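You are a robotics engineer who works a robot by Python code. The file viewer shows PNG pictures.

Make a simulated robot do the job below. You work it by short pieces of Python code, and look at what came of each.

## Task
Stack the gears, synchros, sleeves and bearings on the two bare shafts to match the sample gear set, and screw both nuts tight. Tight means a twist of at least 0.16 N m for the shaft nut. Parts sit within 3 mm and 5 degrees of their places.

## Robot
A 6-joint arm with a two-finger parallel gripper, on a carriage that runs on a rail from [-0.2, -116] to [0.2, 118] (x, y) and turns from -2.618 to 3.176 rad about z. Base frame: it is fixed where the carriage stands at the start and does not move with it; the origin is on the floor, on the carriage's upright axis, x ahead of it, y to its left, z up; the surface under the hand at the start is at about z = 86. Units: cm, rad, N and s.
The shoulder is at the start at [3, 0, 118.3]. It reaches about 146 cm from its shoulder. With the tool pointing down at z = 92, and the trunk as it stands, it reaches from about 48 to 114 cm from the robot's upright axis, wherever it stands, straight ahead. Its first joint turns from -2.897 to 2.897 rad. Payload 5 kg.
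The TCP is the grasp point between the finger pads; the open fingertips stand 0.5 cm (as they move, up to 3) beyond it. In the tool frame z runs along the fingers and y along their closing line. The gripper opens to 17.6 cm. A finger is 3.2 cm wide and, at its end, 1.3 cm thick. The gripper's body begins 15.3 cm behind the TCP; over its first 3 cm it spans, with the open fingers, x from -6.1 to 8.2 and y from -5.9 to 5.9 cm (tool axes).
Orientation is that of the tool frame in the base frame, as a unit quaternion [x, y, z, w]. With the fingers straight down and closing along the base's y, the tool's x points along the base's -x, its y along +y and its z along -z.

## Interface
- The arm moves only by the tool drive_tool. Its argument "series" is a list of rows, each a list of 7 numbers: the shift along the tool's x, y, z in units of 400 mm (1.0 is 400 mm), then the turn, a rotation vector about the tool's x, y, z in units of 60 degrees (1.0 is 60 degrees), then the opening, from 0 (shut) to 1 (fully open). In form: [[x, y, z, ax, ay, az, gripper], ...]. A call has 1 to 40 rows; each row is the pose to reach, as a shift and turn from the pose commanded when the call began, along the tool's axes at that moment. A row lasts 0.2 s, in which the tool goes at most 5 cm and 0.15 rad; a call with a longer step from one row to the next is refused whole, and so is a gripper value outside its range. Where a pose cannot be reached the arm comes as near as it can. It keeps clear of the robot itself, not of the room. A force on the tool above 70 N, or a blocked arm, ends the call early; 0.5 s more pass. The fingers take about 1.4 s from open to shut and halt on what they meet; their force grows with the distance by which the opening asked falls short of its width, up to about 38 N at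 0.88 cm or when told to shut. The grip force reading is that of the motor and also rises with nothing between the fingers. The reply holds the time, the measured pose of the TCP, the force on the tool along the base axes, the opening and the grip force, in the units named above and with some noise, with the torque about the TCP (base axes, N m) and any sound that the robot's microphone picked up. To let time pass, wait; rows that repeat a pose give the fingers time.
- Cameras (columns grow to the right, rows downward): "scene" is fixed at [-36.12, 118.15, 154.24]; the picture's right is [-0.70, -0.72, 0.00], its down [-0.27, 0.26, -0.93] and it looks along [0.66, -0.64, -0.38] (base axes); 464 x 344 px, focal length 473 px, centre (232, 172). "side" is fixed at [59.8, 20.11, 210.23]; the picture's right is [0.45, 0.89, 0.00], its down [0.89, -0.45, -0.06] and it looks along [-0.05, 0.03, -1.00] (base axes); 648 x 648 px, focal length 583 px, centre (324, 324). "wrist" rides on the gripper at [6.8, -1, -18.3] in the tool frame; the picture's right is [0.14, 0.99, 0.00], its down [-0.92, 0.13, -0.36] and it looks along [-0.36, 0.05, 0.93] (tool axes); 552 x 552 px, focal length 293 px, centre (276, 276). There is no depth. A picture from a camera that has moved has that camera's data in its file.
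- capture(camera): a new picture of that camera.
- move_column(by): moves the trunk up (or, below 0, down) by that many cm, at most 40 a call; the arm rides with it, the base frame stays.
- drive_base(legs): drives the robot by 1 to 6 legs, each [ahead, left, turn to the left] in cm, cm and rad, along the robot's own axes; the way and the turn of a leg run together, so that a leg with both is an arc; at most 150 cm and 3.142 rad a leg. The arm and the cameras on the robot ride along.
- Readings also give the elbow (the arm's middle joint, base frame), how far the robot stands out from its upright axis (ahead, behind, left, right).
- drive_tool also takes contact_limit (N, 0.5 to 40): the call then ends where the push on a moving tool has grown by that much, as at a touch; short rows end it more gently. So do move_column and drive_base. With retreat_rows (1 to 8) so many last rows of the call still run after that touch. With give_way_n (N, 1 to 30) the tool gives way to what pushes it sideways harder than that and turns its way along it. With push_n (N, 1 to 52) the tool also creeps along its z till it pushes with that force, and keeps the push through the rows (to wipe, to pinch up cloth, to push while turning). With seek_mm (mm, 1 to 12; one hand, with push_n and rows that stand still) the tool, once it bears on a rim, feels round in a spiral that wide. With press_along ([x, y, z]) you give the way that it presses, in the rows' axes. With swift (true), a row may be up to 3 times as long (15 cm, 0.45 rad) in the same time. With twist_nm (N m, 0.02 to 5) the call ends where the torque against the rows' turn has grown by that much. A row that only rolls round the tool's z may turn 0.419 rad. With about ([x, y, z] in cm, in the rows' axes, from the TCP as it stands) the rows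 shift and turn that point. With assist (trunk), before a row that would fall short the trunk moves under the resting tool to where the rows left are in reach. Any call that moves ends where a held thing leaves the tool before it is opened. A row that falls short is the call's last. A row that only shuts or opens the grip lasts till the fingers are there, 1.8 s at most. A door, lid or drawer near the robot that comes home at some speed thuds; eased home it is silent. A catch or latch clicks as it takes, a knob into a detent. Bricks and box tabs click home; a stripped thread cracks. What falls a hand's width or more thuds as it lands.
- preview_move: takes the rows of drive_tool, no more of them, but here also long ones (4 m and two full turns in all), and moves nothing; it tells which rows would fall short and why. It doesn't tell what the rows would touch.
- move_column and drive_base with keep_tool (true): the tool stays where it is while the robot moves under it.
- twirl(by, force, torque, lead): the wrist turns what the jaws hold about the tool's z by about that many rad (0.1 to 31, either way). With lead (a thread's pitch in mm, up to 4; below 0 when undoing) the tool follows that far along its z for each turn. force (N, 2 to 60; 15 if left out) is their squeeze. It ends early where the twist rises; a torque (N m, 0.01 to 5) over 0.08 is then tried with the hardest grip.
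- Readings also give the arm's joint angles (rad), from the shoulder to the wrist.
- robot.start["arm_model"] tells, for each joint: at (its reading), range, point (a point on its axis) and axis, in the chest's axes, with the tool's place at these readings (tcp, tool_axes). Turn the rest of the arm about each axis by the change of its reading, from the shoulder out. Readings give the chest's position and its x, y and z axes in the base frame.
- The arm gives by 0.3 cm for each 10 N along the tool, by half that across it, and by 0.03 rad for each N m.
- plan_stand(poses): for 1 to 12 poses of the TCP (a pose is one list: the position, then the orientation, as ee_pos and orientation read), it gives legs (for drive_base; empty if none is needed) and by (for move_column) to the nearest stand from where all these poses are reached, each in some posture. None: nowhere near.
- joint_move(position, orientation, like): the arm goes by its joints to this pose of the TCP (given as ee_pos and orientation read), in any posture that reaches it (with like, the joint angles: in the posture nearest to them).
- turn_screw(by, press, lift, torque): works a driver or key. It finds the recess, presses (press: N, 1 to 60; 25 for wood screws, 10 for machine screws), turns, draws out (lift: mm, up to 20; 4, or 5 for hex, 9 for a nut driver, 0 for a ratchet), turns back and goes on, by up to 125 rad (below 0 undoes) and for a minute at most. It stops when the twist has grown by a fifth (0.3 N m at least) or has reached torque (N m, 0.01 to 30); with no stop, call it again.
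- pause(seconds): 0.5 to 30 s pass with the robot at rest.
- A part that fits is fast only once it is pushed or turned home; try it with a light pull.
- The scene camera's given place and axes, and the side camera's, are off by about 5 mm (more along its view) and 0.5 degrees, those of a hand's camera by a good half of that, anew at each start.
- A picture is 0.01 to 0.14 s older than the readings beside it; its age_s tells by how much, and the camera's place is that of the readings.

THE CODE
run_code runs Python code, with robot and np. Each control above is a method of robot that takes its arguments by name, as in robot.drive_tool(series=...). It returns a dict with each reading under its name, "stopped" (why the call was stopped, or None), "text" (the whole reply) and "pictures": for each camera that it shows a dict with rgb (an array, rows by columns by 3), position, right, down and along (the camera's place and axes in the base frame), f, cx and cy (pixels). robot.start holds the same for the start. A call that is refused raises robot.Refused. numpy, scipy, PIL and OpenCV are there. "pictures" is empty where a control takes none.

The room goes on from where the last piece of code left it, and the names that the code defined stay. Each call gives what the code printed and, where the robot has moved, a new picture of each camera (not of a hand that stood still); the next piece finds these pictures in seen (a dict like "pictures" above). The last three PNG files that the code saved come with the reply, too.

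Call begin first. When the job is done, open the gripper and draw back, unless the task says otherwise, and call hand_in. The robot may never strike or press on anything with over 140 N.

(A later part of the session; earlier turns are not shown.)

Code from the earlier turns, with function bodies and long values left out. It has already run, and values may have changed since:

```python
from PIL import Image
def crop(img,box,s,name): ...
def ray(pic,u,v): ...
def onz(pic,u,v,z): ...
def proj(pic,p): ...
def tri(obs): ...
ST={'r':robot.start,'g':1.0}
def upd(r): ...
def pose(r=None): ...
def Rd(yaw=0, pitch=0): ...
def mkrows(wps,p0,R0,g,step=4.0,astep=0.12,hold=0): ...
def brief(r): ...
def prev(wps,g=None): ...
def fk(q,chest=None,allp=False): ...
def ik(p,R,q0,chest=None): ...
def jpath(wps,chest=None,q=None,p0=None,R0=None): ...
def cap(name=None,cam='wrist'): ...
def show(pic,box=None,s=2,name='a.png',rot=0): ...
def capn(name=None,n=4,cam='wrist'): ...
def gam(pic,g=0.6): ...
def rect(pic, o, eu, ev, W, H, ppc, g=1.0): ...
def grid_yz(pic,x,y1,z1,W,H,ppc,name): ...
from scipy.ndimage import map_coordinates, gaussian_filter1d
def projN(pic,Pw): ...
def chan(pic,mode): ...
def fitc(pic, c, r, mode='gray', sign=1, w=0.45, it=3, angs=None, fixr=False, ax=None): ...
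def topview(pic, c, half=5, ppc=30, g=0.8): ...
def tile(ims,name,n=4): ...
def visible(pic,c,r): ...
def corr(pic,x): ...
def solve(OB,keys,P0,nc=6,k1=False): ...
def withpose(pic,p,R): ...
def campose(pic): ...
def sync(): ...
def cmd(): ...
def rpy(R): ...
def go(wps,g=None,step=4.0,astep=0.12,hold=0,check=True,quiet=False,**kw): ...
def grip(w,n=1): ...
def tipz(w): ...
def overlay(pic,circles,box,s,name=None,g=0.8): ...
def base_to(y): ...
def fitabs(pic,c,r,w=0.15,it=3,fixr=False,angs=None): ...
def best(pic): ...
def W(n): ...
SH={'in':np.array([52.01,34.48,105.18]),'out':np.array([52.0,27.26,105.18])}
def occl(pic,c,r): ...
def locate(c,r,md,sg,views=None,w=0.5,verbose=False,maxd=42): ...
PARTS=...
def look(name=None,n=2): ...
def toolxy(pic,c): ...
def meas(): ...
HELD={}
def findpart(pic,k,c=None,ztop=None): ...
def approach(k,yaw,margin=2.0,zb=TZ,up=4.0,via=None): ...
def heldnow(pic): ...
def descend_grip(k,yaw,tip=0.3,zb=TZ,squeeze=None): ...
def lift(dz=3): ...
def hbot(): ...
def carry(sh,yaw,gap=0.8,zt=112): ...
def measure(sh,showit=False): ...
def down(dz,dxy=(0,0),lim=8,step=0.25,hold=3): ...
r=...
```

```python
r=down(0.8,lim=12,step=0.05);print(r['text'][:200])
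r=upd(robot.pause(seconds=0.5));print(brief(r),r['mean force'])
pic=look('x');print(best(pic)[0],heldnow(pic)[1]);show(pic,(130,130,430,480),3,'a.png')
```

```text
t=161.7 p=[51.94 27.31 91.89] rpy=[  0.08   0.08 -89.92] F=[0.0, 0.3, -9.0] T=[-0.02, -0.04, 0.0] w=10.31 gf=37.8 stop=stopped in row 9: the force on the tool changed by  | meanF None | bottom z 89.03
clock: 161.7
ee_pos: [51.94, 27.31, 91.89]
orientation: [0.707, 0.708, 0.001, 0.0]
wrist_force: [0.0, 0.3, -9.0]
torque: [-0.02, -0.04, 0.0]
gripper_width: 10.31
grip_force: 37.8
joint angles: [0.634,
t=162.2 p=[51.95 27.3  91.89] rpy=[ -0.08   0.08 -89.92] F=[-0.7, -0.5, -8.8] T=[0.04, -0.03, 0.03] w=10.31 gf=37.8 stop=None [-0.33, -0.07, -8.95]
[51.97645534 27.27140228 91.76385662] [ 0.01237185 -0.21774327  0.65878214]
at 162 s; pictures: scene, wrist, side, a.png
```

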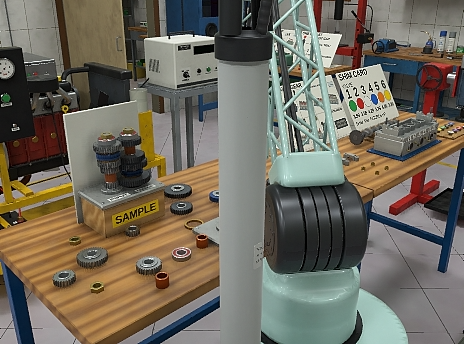

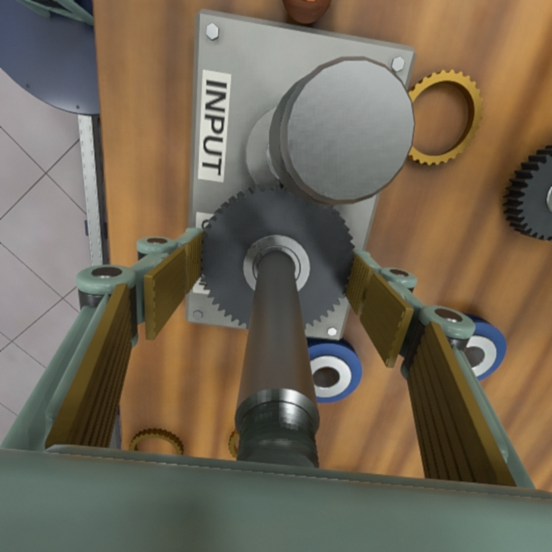

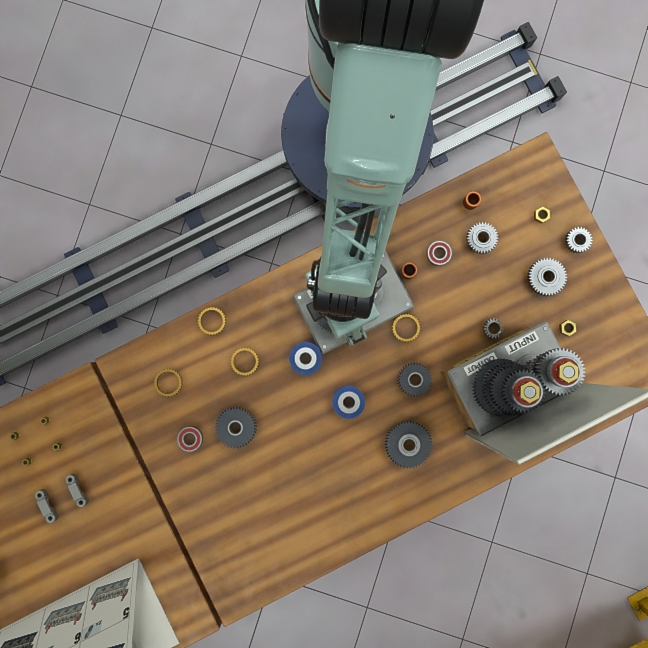

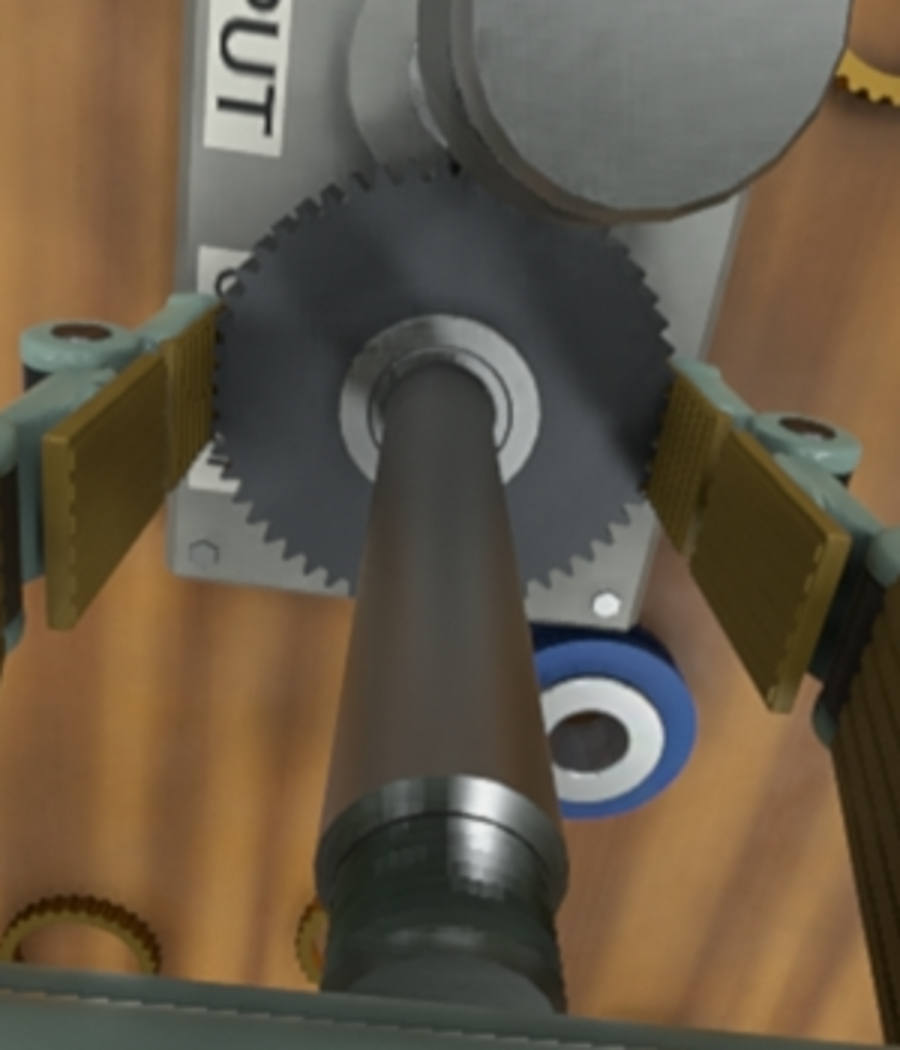

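```python
def release(extra=2.0):
    w=ST['r']['gripper_width']
    grip(w+0.3,2);grip(w+extra,2)
def retreat(z=112):
    sync();p=cmd()[0];go([((p[0],p[1],z),None)],step=1.5,hold=1,check=False,contact_limit=10)
before=look('b4')
release(2.2)
after=look('af')
tile([np.asarray(Image.fromarray(q['rgb'].astype(np.uint8)).crop((180,160,380,360)).resize((600,600),Image.BICUBIC)) for q in (before,after)],'a.png',2)
retreat()
obs=[]
for n in ['r4','r1','s5','s0']:
    f=fitabs(W(n),(52.0,27.26,88.6),3.03,w=0.3);print(n,f);obs.append((W(n),*proj(W(n),f[0])))
tile([topview(W('r4'),(52,31,z),8,35) for z in (88.4,88.9)],'b.png',2)
```

```text
t=163.4 p=[51.91 27.33 91.9 ] rpy=[ -0.08   0.08 -89.92] F=[0.0, -0.7, 0.0] T=[0.01, 0.02, -0.01] w=10.62 gf=0.1 stop=None
t=164.4 p=[52.17 27.31 91.88] rpy=[ -0.08   0.08 -89.92] F=[-0.4, -1.1, 0.6] T=[0.01, 0.01, 0.02] w=12.47 gf=0.0 stop=None
t=172.9 p=[ 52.01  27.31 111.78] rpy=[  0.16  -0.   -89.92] F=[0.6, 0.0, -0.5] T=[0.03, 0.03, -0.06] w=12.47 gf=0.2 stop=None | err [-0.09 -0.02 -0.22]
r4 (array([51.91393577, 27.53082597, 88.6       ]), np.float64(3.061596846729029), np.float64(0.027318629557374186), np.float64(1.0))
r1 (array([52.03463961, 27.39343827, 88.6       ]), np.float64(3.128973967707814), np.float64(0.0535560378216533), np.float64(1.0))
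s5 (array([51.94398946, 27.27882936, 88.6       ]), np.float64(3.0373428488063654), np.float64(0.02123015014251095), np.float64(1.0))
s0 (array([51.96587684, 27.11979181, 88.6       ]), np.float64(3.013066905598885), np.float64(0.025191529418889358), np.float64(1.0))
at 173 s; pictures: scene, wrist, side, a.png, b.png
```

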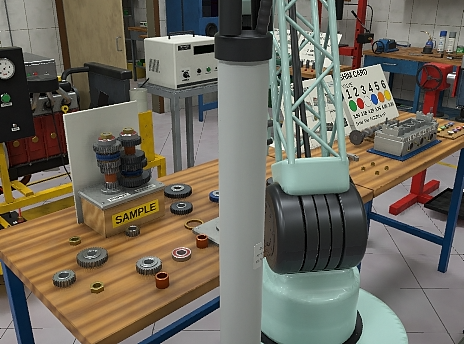

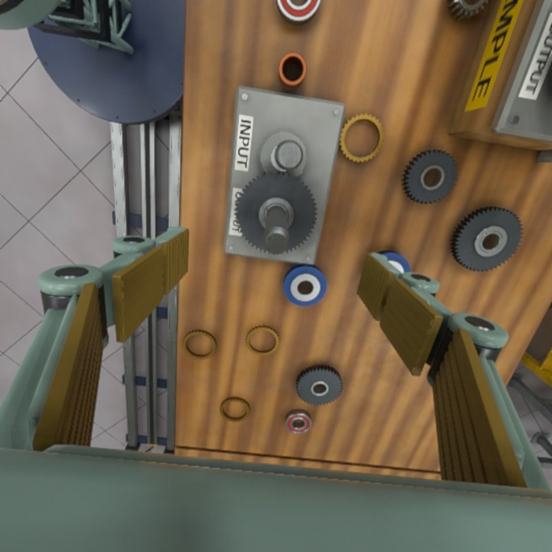

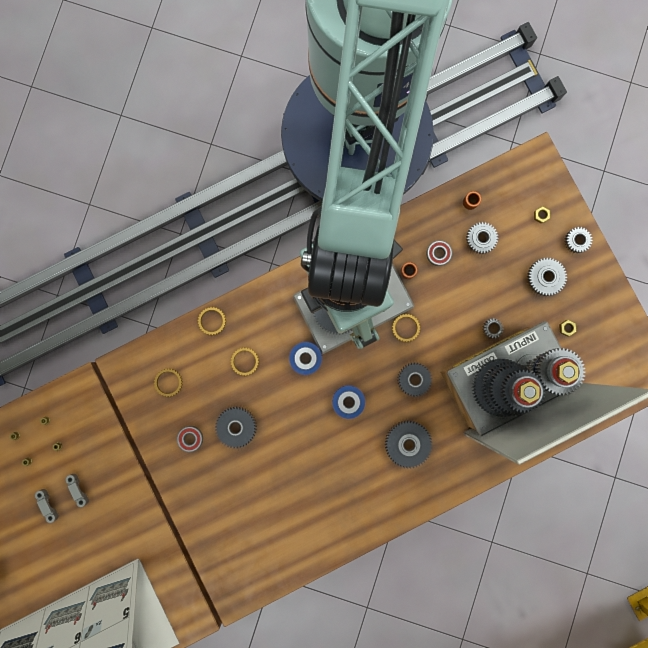

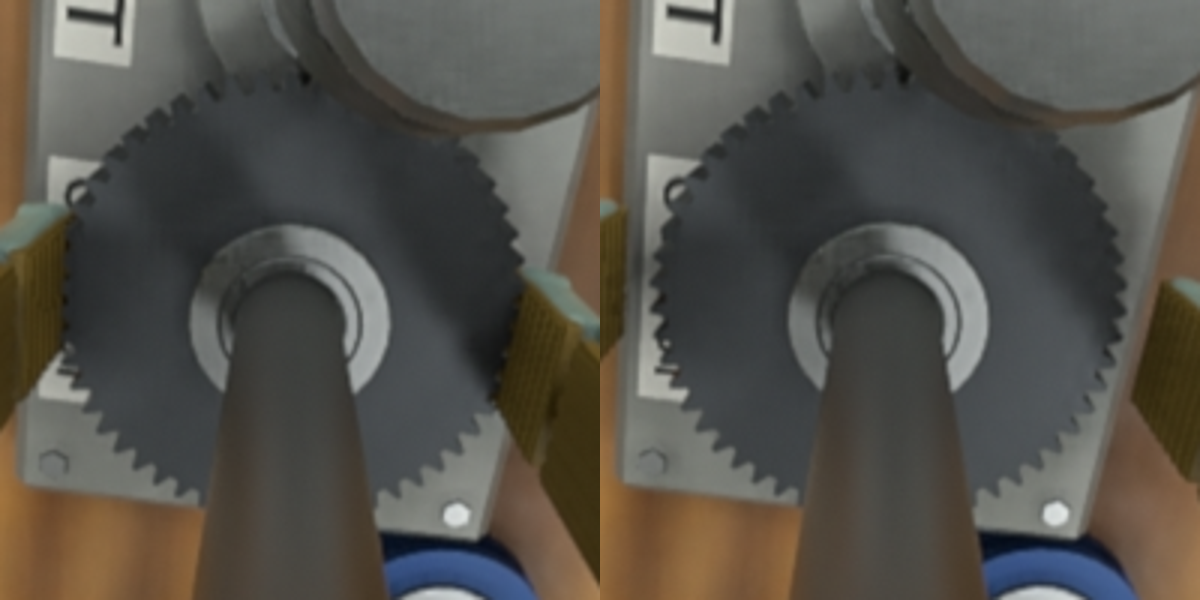

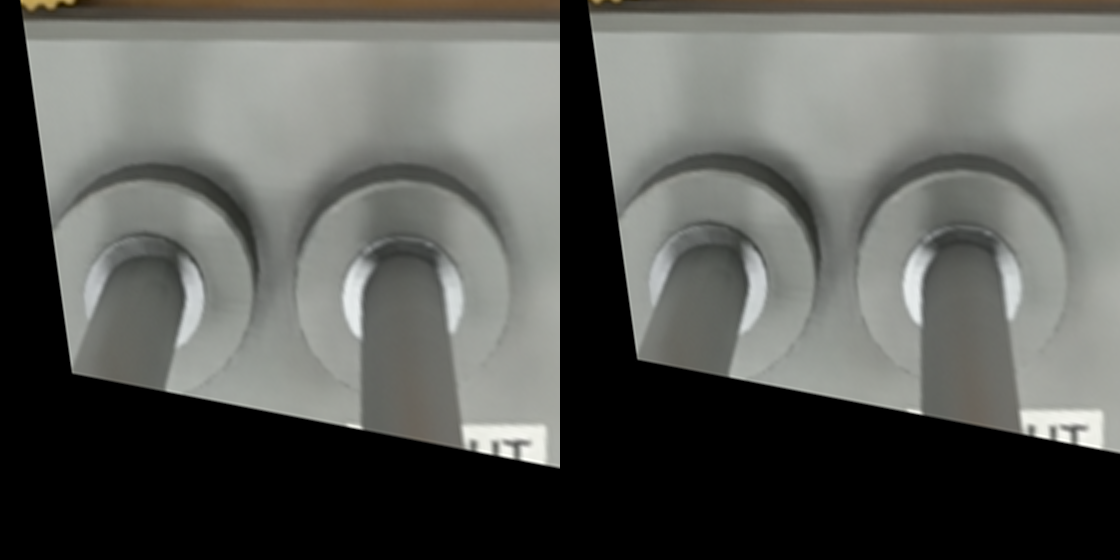

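```python
def teeth(pic,c,Ro,N=None,angs=None):
    a=np.asarray(pic['rgb'],float);th=np.radians(np.arange(0,360,0.5))
    def samp(r):
        U,V=projN(pic,np.array(c)+np.c_[np.cos(th),np.sin(th),0*th]*r)
        return np.stack([map_coordinates(a[...,i],[V-0.5,U-0.5],order=1,mode='nearest') for i in range(3)],1)
    s=-np.linalg.norm((samp(Ro-0.15)+samp(Ro-0.25))/2-gaussian_filter1d(samp(Ro-0.62),6,axis=0,mode='wrap'),axis=1)
    s=s-gaussian_filter1d(s,16,mode='wrap')
    m=np.ones_like(s) if angs is None else (((np.degrees(th)-angs[0])%360)<((angs[1]-angs[0])%360))*1.0
    F={n:(s*m*np.exp(1j*n*th)).sum()/m.sum() for n in range(14,62)}
    n=N or max(F,key=lambda n:abs(F[n]))
    return n,np.degrees(np.angle(F[n]))/n,round(abs(F[n]),1)
for k,n in (('D1','ap'),('D2','r4'),('D3','r2'),('D4','r4'),('L1','d5'),('L2','d1'),('L3','c3'),('L4','c3')):
    pic=W(n);f=findpart(pic,k);c=f[0]-(0,0,PARTS[k][1]-1.8);print(k,teeth(pic,c,PARTS[k][2]/2))
print('D1 on shaft',teeth(W('af'),(52.0,27.26,88.9+1.8),5.6,54,(-20,200)))
print('D1 on shaft',teeth(look(),(52.0,27.26,88.9+1.8),5.6,54,(-40,220)))
```

```text
D1 (53, np.float64(2.6265235974477044), np.float64(7.5))
D2 (47, np.float64(-0.5033408153912226), np.float64(15.2))
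D3 (41, np.float64(3.445607113272747), np.float64(13.1))
D4 (34, np.float64(3.328496450332915), np.float64(11.9))
L1 (19, np.float64(1.8742032658825796), np.float64(16.3))
L2 (25, np.float64(0.8859608051728393), np.float64(59.0))
L3 (31, np.float64(2.2854820307449106), np.float64(60.7))
L4 (38, np.float64(3.301280382819709), np.float64(35.9))
D1 on shaft (54, np.float64(-2.485709819746388), np.float64(6.3))
D1 on shaft (54, np.float64(-2.244867937722101), np.float64(2.2))
at 173 s; pictures: none, as the robot has not moved
```

```python
NT={'D1':53,'D2':47,'D3':41,'D4':34,'L1':19,'L2':25,'L3':31,'L4':38}
for k,n in NT.items(): PARTS[k]=(PARTS[k][0],PARTS[k][1],0.2*(n+2))
for k in('slvA','slvB'): PARTS[k]=(PARTS[k][0],2.8,3.2)
for k in('hubA','hubB'): PARTS[k]=(PARTS[k][0],2.4,7.0)
print('D1 on shaft',teeth(W('af'),(52.0,27.26,88.9+1.8),5.5,53,(-20,200)),teeth(look(),(52.0,27.26,88.9+1.8),5.5,53,(-40,220)))
print('sample in',tri([(W('top85'),200,277),(W('samp1'),297,372)]))
tile([topview(W('top85'),(80,51,114),10,25),topview(W('c1'),(80,51,114),10,25)],'a.png',2)
q=jpath([((62,54.5,112),Rd()),((66,54.5,98),Rd(0,13)),((69.9,54.5,89.5),Rd(0,13))])
print()
q=jpath([((62,54.5,112),Rd()),((66,54.5,98),Rd(0,13)),((69.9,54.5,89.5),Rd(0,13))],chest=[0.1,62.6,106])
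```

```text
D1 on shaft (53, np.float64(1.2711818892681255), np.float64(3.7)) (53, np.float64(-0.701407098863016), np.float64(3.8))
sample in [ 80.04401057  54.46609615 114.12959934]
[ 53.  30. 112.] [0.58 0.34 0.   2.1  0.   0.7  0.84] 0.0
[ 54.  32. 112.] [0.54 0.33 0.   2.11 0.   0.7  0.74] 0.0
[ 55.  35. 112.] [0.5  0.32 0.   2.12 0.   0.7  0.64] 0.0
[ 56.  37. 112.] [0.45 0.32 0.   2.12 0.   0.69 0.55] 0.0
[ 57.  40. 112.] [0.41 0.32 0.   2.13 0.   0.69 0.45] 0.0
[ 57.  42. 112.] [0.36 0.32 0.   2.13 0.   0.69 0.35] 0.0
[ 58.  45. 112.] [0.32 0.32 0.   2.13 0.   0.69 0.25] 0.0
[ 59.  47. 112.] [0.27 0.32 0.   2.13 0.   0.7  0.16] 0.0
[ 60.  50. 112.] [0.23 0.32 0.   2.12 0.   0.7  0.06] 0.0
[ 61.  52. 112.] [ 0.18  0.33  0.    2.11  0.    0.7  -0.04] 0.0
[ 62.  55. 112.] [ 0.14  0.33  0.    2.1  -0.    0.71 -0.14] 0.0
[ 63.  55. 107.] [ 0.14  0.38  0.    2.17  0.02  0.52 -0.16] 0.0
[ 65.  55. 103.] [ 0.14  0.43  0.    2.23  0.07  0.33 -0.2 ] 0.0
[66. 55. 98.] [ 0.15  0.5   0.    2.28  0.24  0.14 -0.38] 0.0
[68. 55. 94.] [ 0.14  0.59  0.    2.25  0.39  0.08 -0.53] 0.0
[70. 55. 89.] [ 0.14  0.67  0.    2.22  0.83  0.04 -0.96] 0.0

[ 53.  30. 112.] [0.58 0.22 0.   1.96 0.   0.96 0.84] 0.0
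[ 54.  32. 112.] [0.54 0.21 0.   1.97 0.   0.95 0.74] 0.0
[ 55.  35. 112.] [0.5  0.21 0.   1.98 0.   0.95 0.64] 0.0
[ 56.  37. 112.] [0.45 0.2  0.   1.99 0.   0.95 0.55] 0.0
[ 57.  40. 112.] [0.41 0.2  0.   1.99 0.   0.95 0.45] 0.0
[ 57.  42. 112.] [0.36 0.2  0.   1.99 0.   0.95 0.35] 0.0
[ 58.  45. 112.] [0.32 0.2  0.   1.99 0.   0.95 0.25] 0.0
[ 59.  47. 112.] [0.27 0.2  0.   1.99 0.   0.95 0.16] 0.0
[ 60.  50. 112.] [0.22 0.2  0.   1.98 0.   0.96 0.06] 0.0
[ 61.  52. 112.] [ 0.18  0.21  0.    1.97  0.    0.96 -0.04] 0.0
[ 62.  55. 112.] [ 0.14  0.22  0.    1.96 -0.    0.96 -0.14] 0.0
[ 63.  55. 107.] [ 0.14  0.24  0.    2.05  0.01  0.78 -0.15] 0.0
[ 65.  55. 103.] [ 0.14  0.28  0.    2.12  0.04  0.59 -0.17] 0.0
[66. 55. 98.] [ 0.15  0.32  0.    2.2   0.08  0.4  -0.22] 0.0
[68. 55. 94.] [ 0.14  0.4   0.    2.19  0.1   0.32 -0.23] 0.0
[70. 55. 89.] [ 0.14  0.48  0.    2.18  0.12  0.26 -0.25] 0.0
at 173 s; pictures: a.png
```

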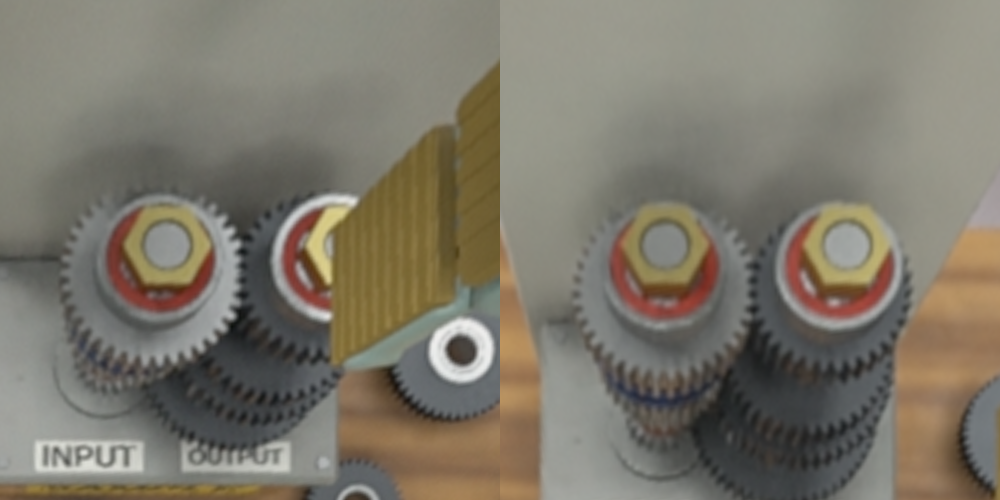

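```python
pic=W('lift');c,t,f=heldnow(pic);print('D1 phase when held',teeth(pic,c-(0,0,0.4),5.5,53,(20,160)),teeth(pic,c-(0,0,0.4),5.5,53,(200,340)))
go([((60,45,124),Rd(-45)),((62,54.5,124),Rd())],g=6/17.6,hold=1)
r=upd(robot.move_column(by=-12));print(brief(r));sync()
go([((65,54.45,99),Rd(0,13)),((68.8,54.45,94),Rd(0,13))],step=1.5,hold=3,contact_limit=5)
pic=look('ap');f=findpart(pic,'L1');print(f,best(pic)[0]);overlay(pic,[(f[0],f[1])],(130,130,430,460),3,'a.png')
```

```text
D1 phase when held (53, np.float64(2.6732690362083047), np.float64(9.4)) (53, np.float64(2.328821982031978), np.float64(9.9))
t=176.4 p=[ 62.19  54.54 123.95] rpy=[-0.23 -0.11  0.  ] F=[0.4, 0.2, 0.1] T=[-0.01, 0.06, 0.0] w=6.04 gf=0.1 stop=None | err [ 0.19  0.04 -0.05]
t=178.4 p=[ 62.    54.59 112.04] rpy=[-0.23 -0.11  0.  ] F=[0.7, 0.4, -0.7] T=[0.02, 0.01, 0.01] w=6.04 gf=0.0 stop=None
t=187.0 p=[68.71 54.45 93.95] rpy=[  0.25 -12.74  -0.14] F=[0.4, -0.7, -0.7] T=[-0.02, 0.01, 0.01] w=6.04 gf=0.1 stop=None | err [-0.09  0.   -0.05]
(array([70.50309857, 54.49923242, 87.85      ]), np.float64(1.2028242621463399), np.float64(0.010730031283465946), np.float64(1.0)) [68.78826411 54.48685566 93.82203058]
at 187 s; pictures: scene, wrist, side, a.png
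```

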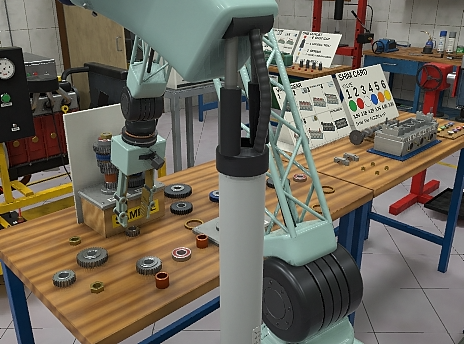

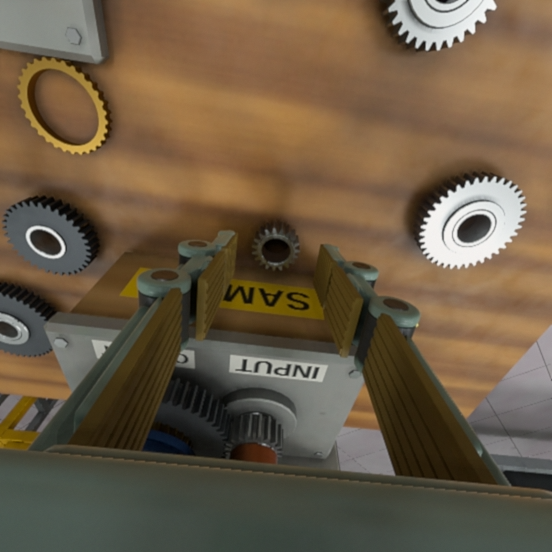

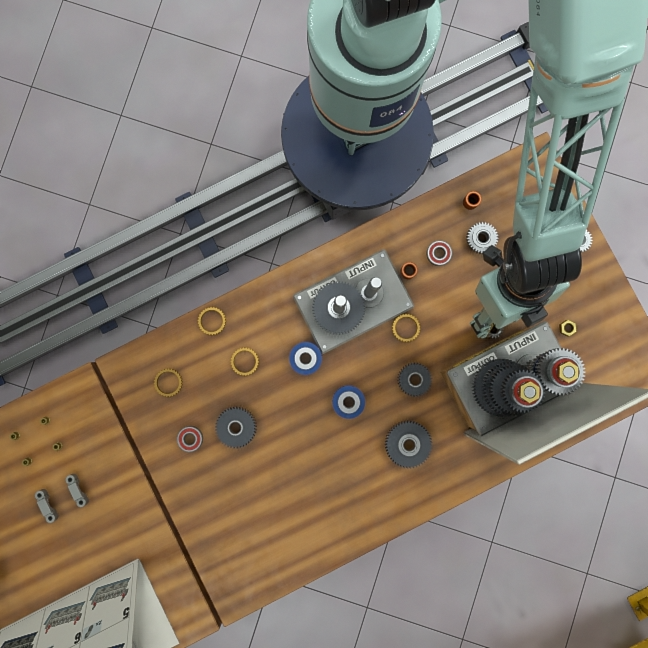

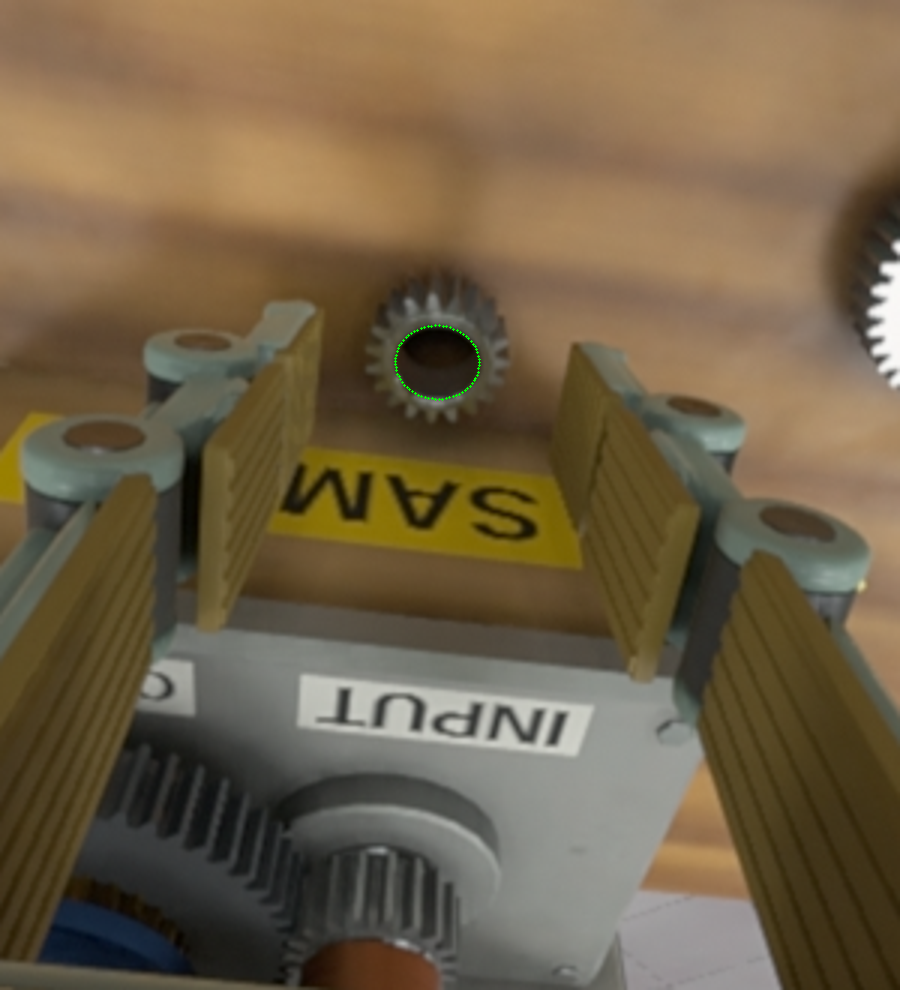

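```python
PH={'D1':2.5}
r=go([((69.92,54.5,89.45),Rd(0,13))],step=0.4,hold=2,contact_limit=4);assert not r['stopped']
grip(1.8,3)
go([((69.7,54.5,90.6),None),((62,52.5,90.6),None)],step=1,hold=3);print(ST['r'].get('mean force'))
r=go([((62,52.5,89.0),None)],step=0.1,contact_limit=3)
release(2.5)
sync();go([((61.2,52.5,94),None),((62.5,52.5,95),Rd(0))],step=1,hold=2)
PARTS['L1']=((62.58,52.5),2.0,4.2)
pic=look();f=findpart(pic,'L1');print(f)
```

```text
t=190.0 p=[69.79 54.51 89.35] rpy=[  0.25 -12.74  -0.14] F=[-0.8, 0.7, 0.6] T=[0.0, 0.01, 0.0] w=6.04 gf=0.0 stop=None | err [-0.13  0.01 -0.1 ]
t=191.2 p=[69.77 54.54 89.34] rpy=[  0.25 -12.86  -0.14] F=[0.2, -0.6, -0.2] T=[0.02, 0.03, 0.02] w=3.61 gf=37.8 stop=None
t=193.9 p=[61.89 52.49 90.48] rpy=[  0.25 -12.52  -0.14] F=[0.0, -0.2, -0.7] T=[0.01, 0.0, 0.01] w=3.61 gf=37.3 stop=None | err [-0.11 -0.01 -0.12]
[-0.25, -0.13, -0.6]
t=197.2 p=[61.97 52.56 89.42] rpy=[  0.14 -13.21  -0.25] F=[-0.3, -0.3, 0.9] T=[-0.01, -0.02, -0.02] w=3.61 gf=37.1 stop=stopped in row 14: the force on the tool changed by as much as was asked; the commanded pose now lies on the row's line, as far along as the tool got | err [-0.03  0.06  0.42]
t=197.7 p=[61.96 52.35 89.23] rpy=[  0.14 -13.21  -0.25] F=[1.1, -1.2, -0.1] T=[-0.05, 0.05, -0.01] w=3.92 gf=0.2 stop=None
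t=198.7 p=[61.95 52.35 89.23] rpy=[  0.14 -13.21  -0.25] F=[0.5, -0.2, -0.1] T=[-0.01, 0.01, 0.0] w=6.13 gf=0.1 stop=None
t=200.8 p=[62.61 52.52 95.02] rpy=[ 0.11  0.23 -0.23] F=[-0.3, -0.8, -0.1] T=[0.01, 0.0, 0.01] w=6.13 gf=0.1 stop=None | err [0.11 0.02 0.02]
(array([62.52701562, 52.48693528, 87.85      ]), np.float64(1.2471706720411786), np.float64(0.00955279337803061), np.float64(1.0))
at 201 s; pictures: scene, wrist, side
```

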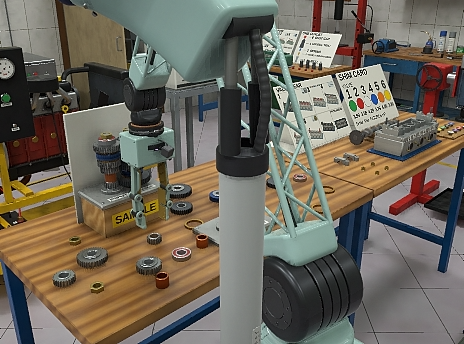

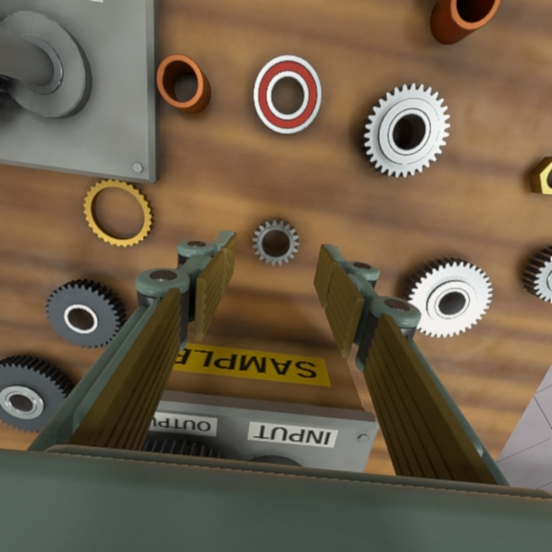

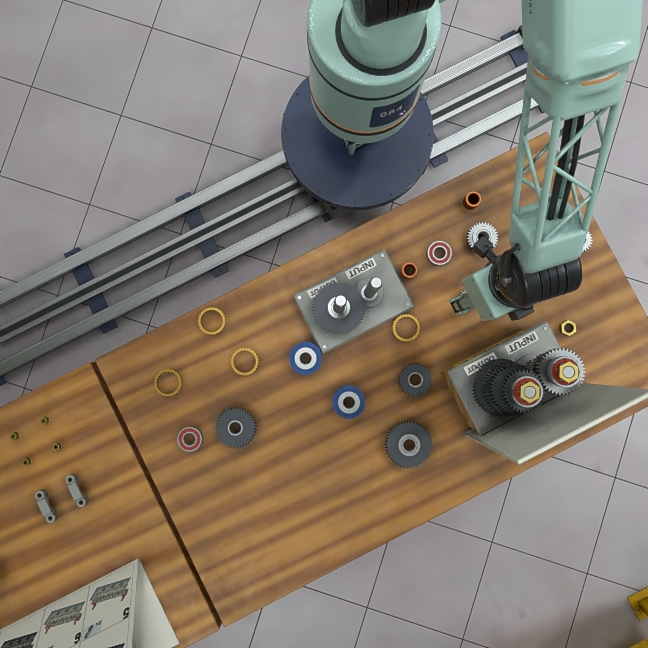

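```python
def wrap(a,p): return (a+p/2)%p-p/2
def reqphase(k,mate):
    th=90 if k[0]=='L' else 270   # direction from mate to k
    a=NT[mate]*(th-PH[mate]); return ((th+180)-(180-a)/NT[k])%(360/NT[k])
def phase(pic,k,c,dz=None,angs=None):
    dz=PARTS[k][1]-1.8 if dz is None else dz
    return teeth(pic,np.array(c)-(0,0,dz),PARTS[k][2]/2,NT[k],angs)
def pickyaw(k,phi0,mate,near,place=-90):
    return near+wrap(phi0+place-reqphase(k,mate)-near,360/NT[k])
ph=phase(pic,'L1',f[0]);yw=pickyaw('L1',ph[1],'D1',0);print(ph,reqphase('L1','D1'),yw)
approach('L1',yw,margin=1.6);descend_grip('L1',yw)
pic=lift();print(phase(pic,'L1',heldnow(pic)[0]))
carry('in',-90)
e,pic,g=measure('in',True);print(phase(pic,'L1',heldnow(pic)[0]),reqphase('L1','D1'))
```

```text
(19, np.float64(1.6607634323966902), np.float64(19.8)) 11.973684210526358 -5.576078672866515
L1 seen [62.56 52.44 87.85] r 1.25 res 0.009 1.0 tool [62.79 52.53 93.85] cmd [62.58 52.5  93.95]
t=204.4 p=[62.52 52.42 89.36] rpy=[-0.02  0.34 -5.5 ] F=[1.0, -1.0, 0.0] T=[-0.03, 0.01, 0.02] w=5.79 gf=0.1 stop=None | err [-0.04 -0.02  0.11]
before grip: part-tool [ 0.08  0.03 -1.39] tool z err -0.01
t=205.8 p=[62.52 52.42 89.36] rpy=[-0.02  0.34 -5.5 ] F=[0.3, -0.4, 0.1] T=[-0.02, -0.01, -0.01] w=3.65 gf=37.5 stop=None
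held at (tool) [-0.1  -0.06  1.39] 1.25 0.01
t=207.5 p=[62.52 52.53 92.35] rpy=[-0.02  0.34 -5.5 ] F=[-0.6, -0.3, -0.9] T=[0.01, -0.01, 0.0] w=3.65 gf=37.4 stop=None | err [-0.04  0.09  0.1 ]
mean force [-0.45, -0.36, -0.73]
now held at [-0.01  0.    1.39] r 1.31 res 0.019
(19, np.float64(2.097166458275967), np.float64(6.4))
held [-0.09  0.01  1.39] r 1.23 | ref shift [0.   0.01] r 0.9 0.01 | err vis [-0.08  0.02] err read [-0.08  0.  ] | z 109.44 rpy [ -0.42  -0.08 -89.93]
(19, np.float64(-8.98523406249949), np.float64(1.9)) 11.973684210526358
at 214 s; pictures: scene, wrist, side, a.png
```

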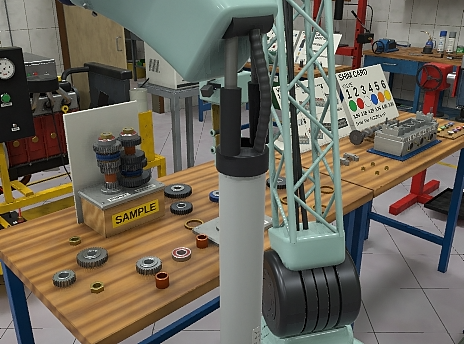

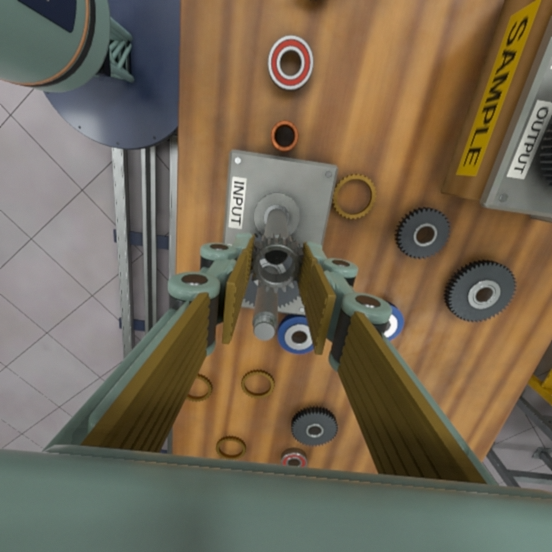

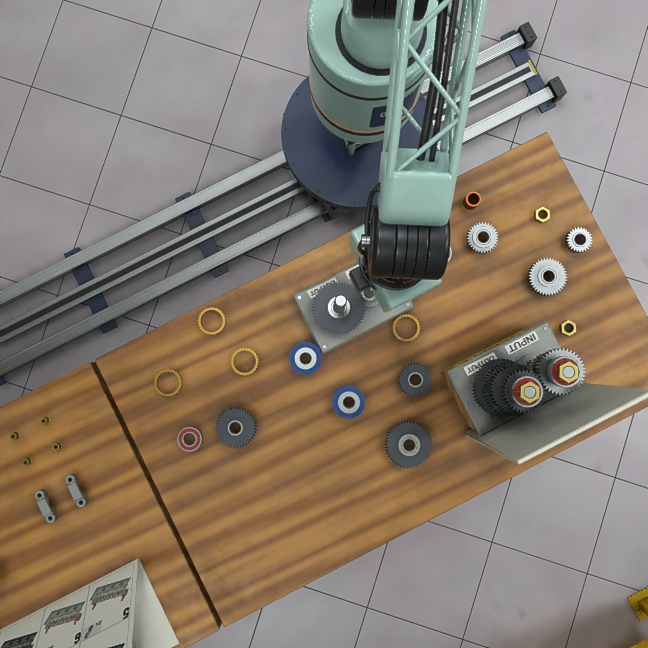

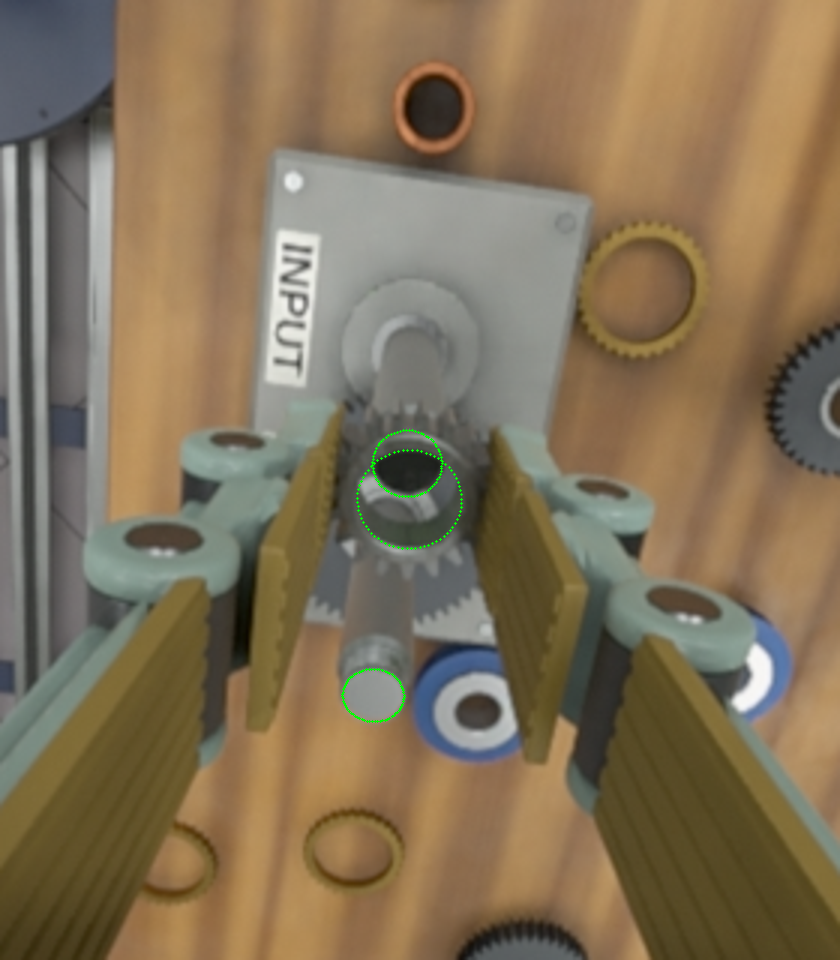

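```python
def botz(): return pose()[0][2]-hbot()
def insert(zseat,e=(0,0),wt=0.0,lim=8,last=True):
    dxy=np.array(e,float)*0.7
    stages=[SH['in'][2]-1.2,SH['in'][2]-3.2]
    z=stages[-1]
    while z-6.5>zseat+0.7: z-=6.0;stages.append(z)
    stages=[s for s in stages if s>zseat+0.9]+[zseat+0.6]
    for i,s in enumerate(stages):
        for attempt in range(3):
            dz=cmd()[0][2]-hbot()-s
            if dz<0.05: break
            r=down(dz,tuple(dxy),lim=lim,step=0.2 if i<2 else 0.5)
            F=np.array(r.get('mean force') or r['wrist_force'])
            dxy=np.clip(F[:2]*0.012,-0.12,0.12)*(np.linalg.norm(F[:2])>1.5)
            if not r['stopped']: break
        if r['stopped']: raise Exception('stuck at %.2f'%botz())
    if last:
        r=down(1.3,tuple(dxy),lim=max(5,wt*0.8),step=0.08)
        pic=look('seat');print('SEAT bottom z',round(best(pic)[0][2]-hbot(),2),'expected',zseat,'stopped',bool(r['stopped']))
    return r
insert(88.9,e)
show(W('seat'),(160,140,400,380),4,'a.png')
```

```text
t=216.6 p=[ 52.12  34.76 107.52] rpy=[ -0.41  -0.08 -89.84] F=[0.0, -0.2, -0.9] T=[0.04, -0.02, -0.02] w=3.65 gf=37.8 stop=None | meanF [-0.31, 0.06, -0.83] | bottom z 104.13
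t=219.4 p=[ 52.09  34.7  105.57] rpy=[ -0.41  -0.08 -89.84] F=[-0.4, 0.8, -1.4] T=[-0.01, -0.02, -0.03] w=3.65 gf=37.7 stop=None | meanF [-0.33, 0.23, -0.71] | bottom z 102.18
t=222.6 p=[52.04 34.57 99.44] rpy=[ -0.41  -0.08 -89.84] F=[0.0, 0.8, -1.3] T=[0.01, 0.01, 0.0] w=3.65 gf=37.7 stop=None | meanF [0.65, 0.28, -1.02] | bottom z 96.05
t=226.0 p=[52.06 34.69 92.97] rpy=[ -0.41  -0.08 -89.84] F=[0.1, 0.5, -1.4] T=[0.0, -0.02, 0.01] w=3.65 gf=37.1 stop=None | meanF [0.28, -0.22, -1.11] | bottom z 89.58
t=229.1 p=[51.98 34.53 92.27] rpy=[ -0.16   0.   -89.92] F=[0.0, -0.7, 0.0] T=[-0.03, -0.04, -0.01] w=3.65 gf=37.9 stop=stopped in row 13: the force on the tool changed b | meanF None | bottom z 88.88
SEAT bottom z 88.77 expected 88.9 stopped True
at 229 s; pictures: scene, wrist, side, a.png
```

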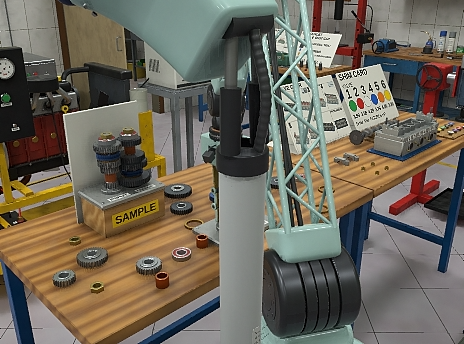

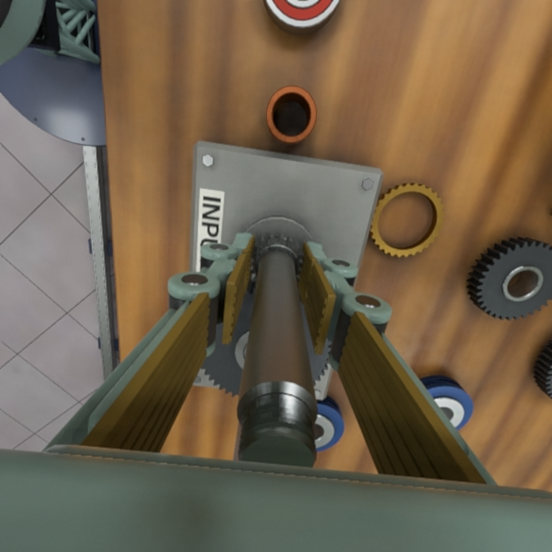

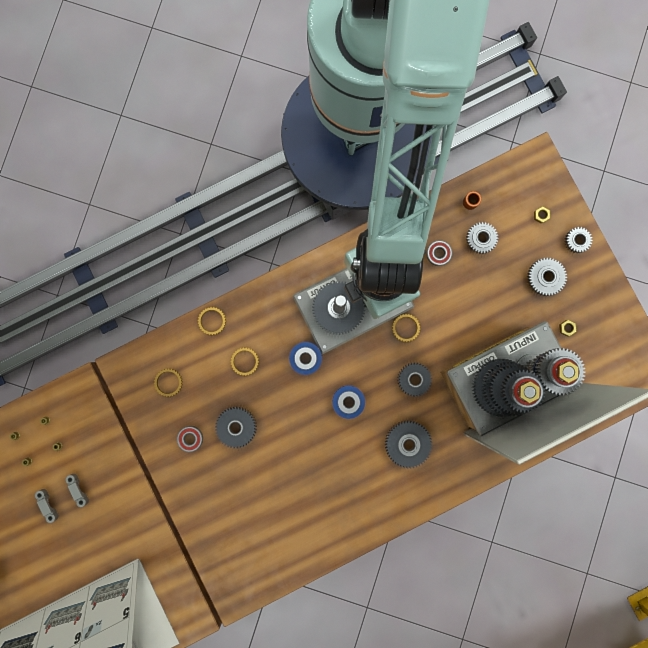

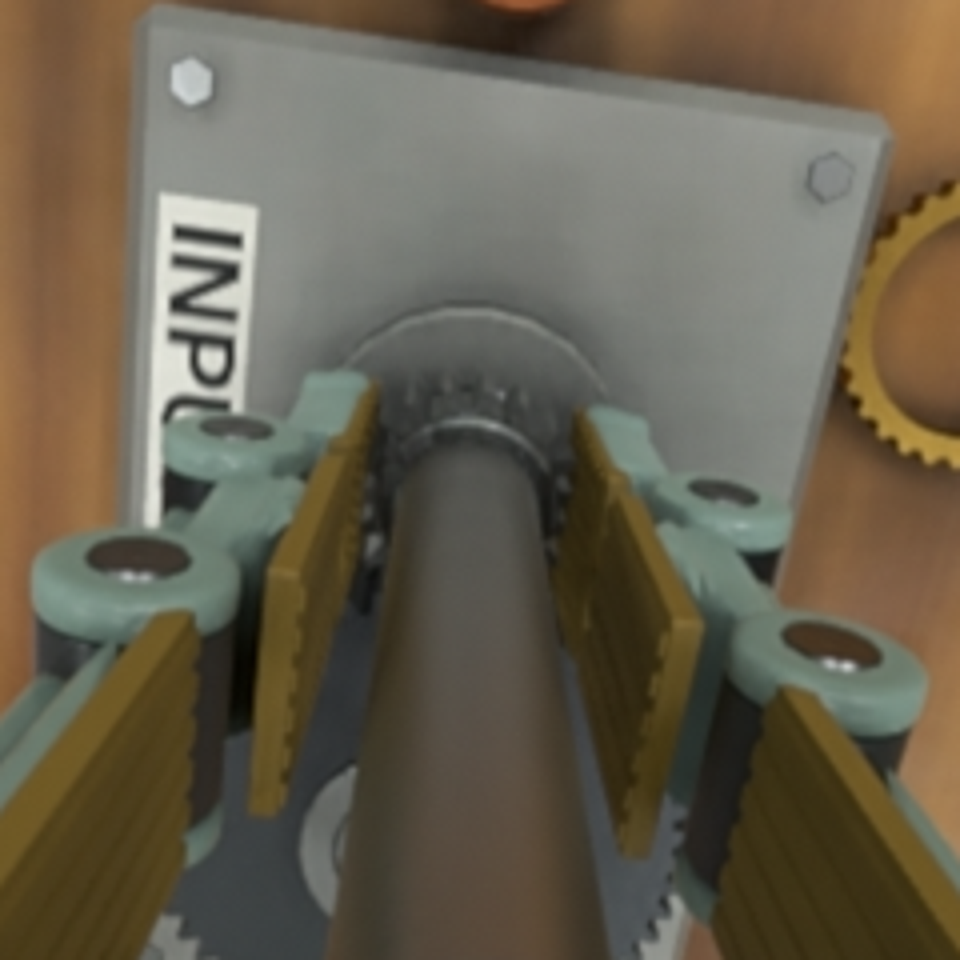

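```python
def retreat(z=112):
    sync();p=cmd()[0]
    go([((p[0],p[1],min(z,p[2]+3)),None)],step=0.75,check=False,contact_limit=6,quiet=True)
    assert not ST['r']['stopped']
    go([((p[0],p[1],z),None)],step=2,hold=1,check=False)
release(2.2);retreat()
approach('slvA',-90,margin=2.0,via=[((51.57,44.25,112),Rd(-90))]);descend_grip('slvA',-90,tip=0.5)
pic=lift()
carry('in',-90)
e,pic,g=measure('in',True)
```

```text
t=230.1 p=[51.98 34.53 92.27] rpy=[ -0.16   0.   -89.92] F=[-0.2, -0.1, 0.4] T=[0.01, 0.02, -0.01] w=3.93 gf=0.2 stop=None
t=231.1 p=[51.98 34.53 92.27] rpy=[ -0.16   0.   -89.92] F=[0.4, -0.5, 0.2] T=[0.02, 0.0, 0.01] w=5.84 gf=0.0 stop=None
t=235.1 p=[ 52.13  34.62 112.11] rpy=[ -0.16  -0.16 -89.92] F=[0.0, -0.3, 0.2] T=[0.04, -0.02, -0.02] w=5.84 gf=0.2 stop=None | err [0.07 0.06 0.11]
slvA seen [51.67 44.28 88.65] r 1.21 res 0.02 1.0 tool [51.58 44.28 94.65] cmd [51.57 44.25 94.75]
t=240.4 p=[51.5  44.45 89.61] rpy=[ -0.16  -0.16 -89.92] F=[0.1, -0.3, -0.4] T=[0.03, 0.0, -0.01] w=5.24 gf=0.0 stop=None | err [-0.17  0.17  0.16]
before grip: part-tool [ 0.1  -0.23 -0.83] tool z err 0.03
t=241.8 p=[51.5  44.45 89.61] rpy=[ -0.16  -0.16 -89.92] F=[-0.1, 0.1, 0.6] T=[-0.04, -0.01, -0.01] w=3.26 gf=37.8 stop=None
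held at (tool) [-0.23 -0.01  0.83] 1.22 0.01
t=243.5 p=[51.49 44.32 92.32] rpy=[ -0.16  -0.16 -89.92] F=[-0.2, 0.4, -0.8] T=[-0.01, -0.01, 0.0] w=3.26 gf=37.7 stop=None | err [-0.18  0.04 -0.13]
mean force [-0.18, 0.29, -0.61]
now held at [-0.06  0.03  0.83] r 1.39 res 0.01
held [-0.29 -0.04  0.83] r 1.15 | ref shift [0.06 0.01] r 0.9 0.01 | err vis [0.07 0.08] err read [0.01 0.06] | z 109.56 rpy [ -0.14  -0.2  -90.05]
at 248 s; pictures: scene, wrist, side, a.png
```

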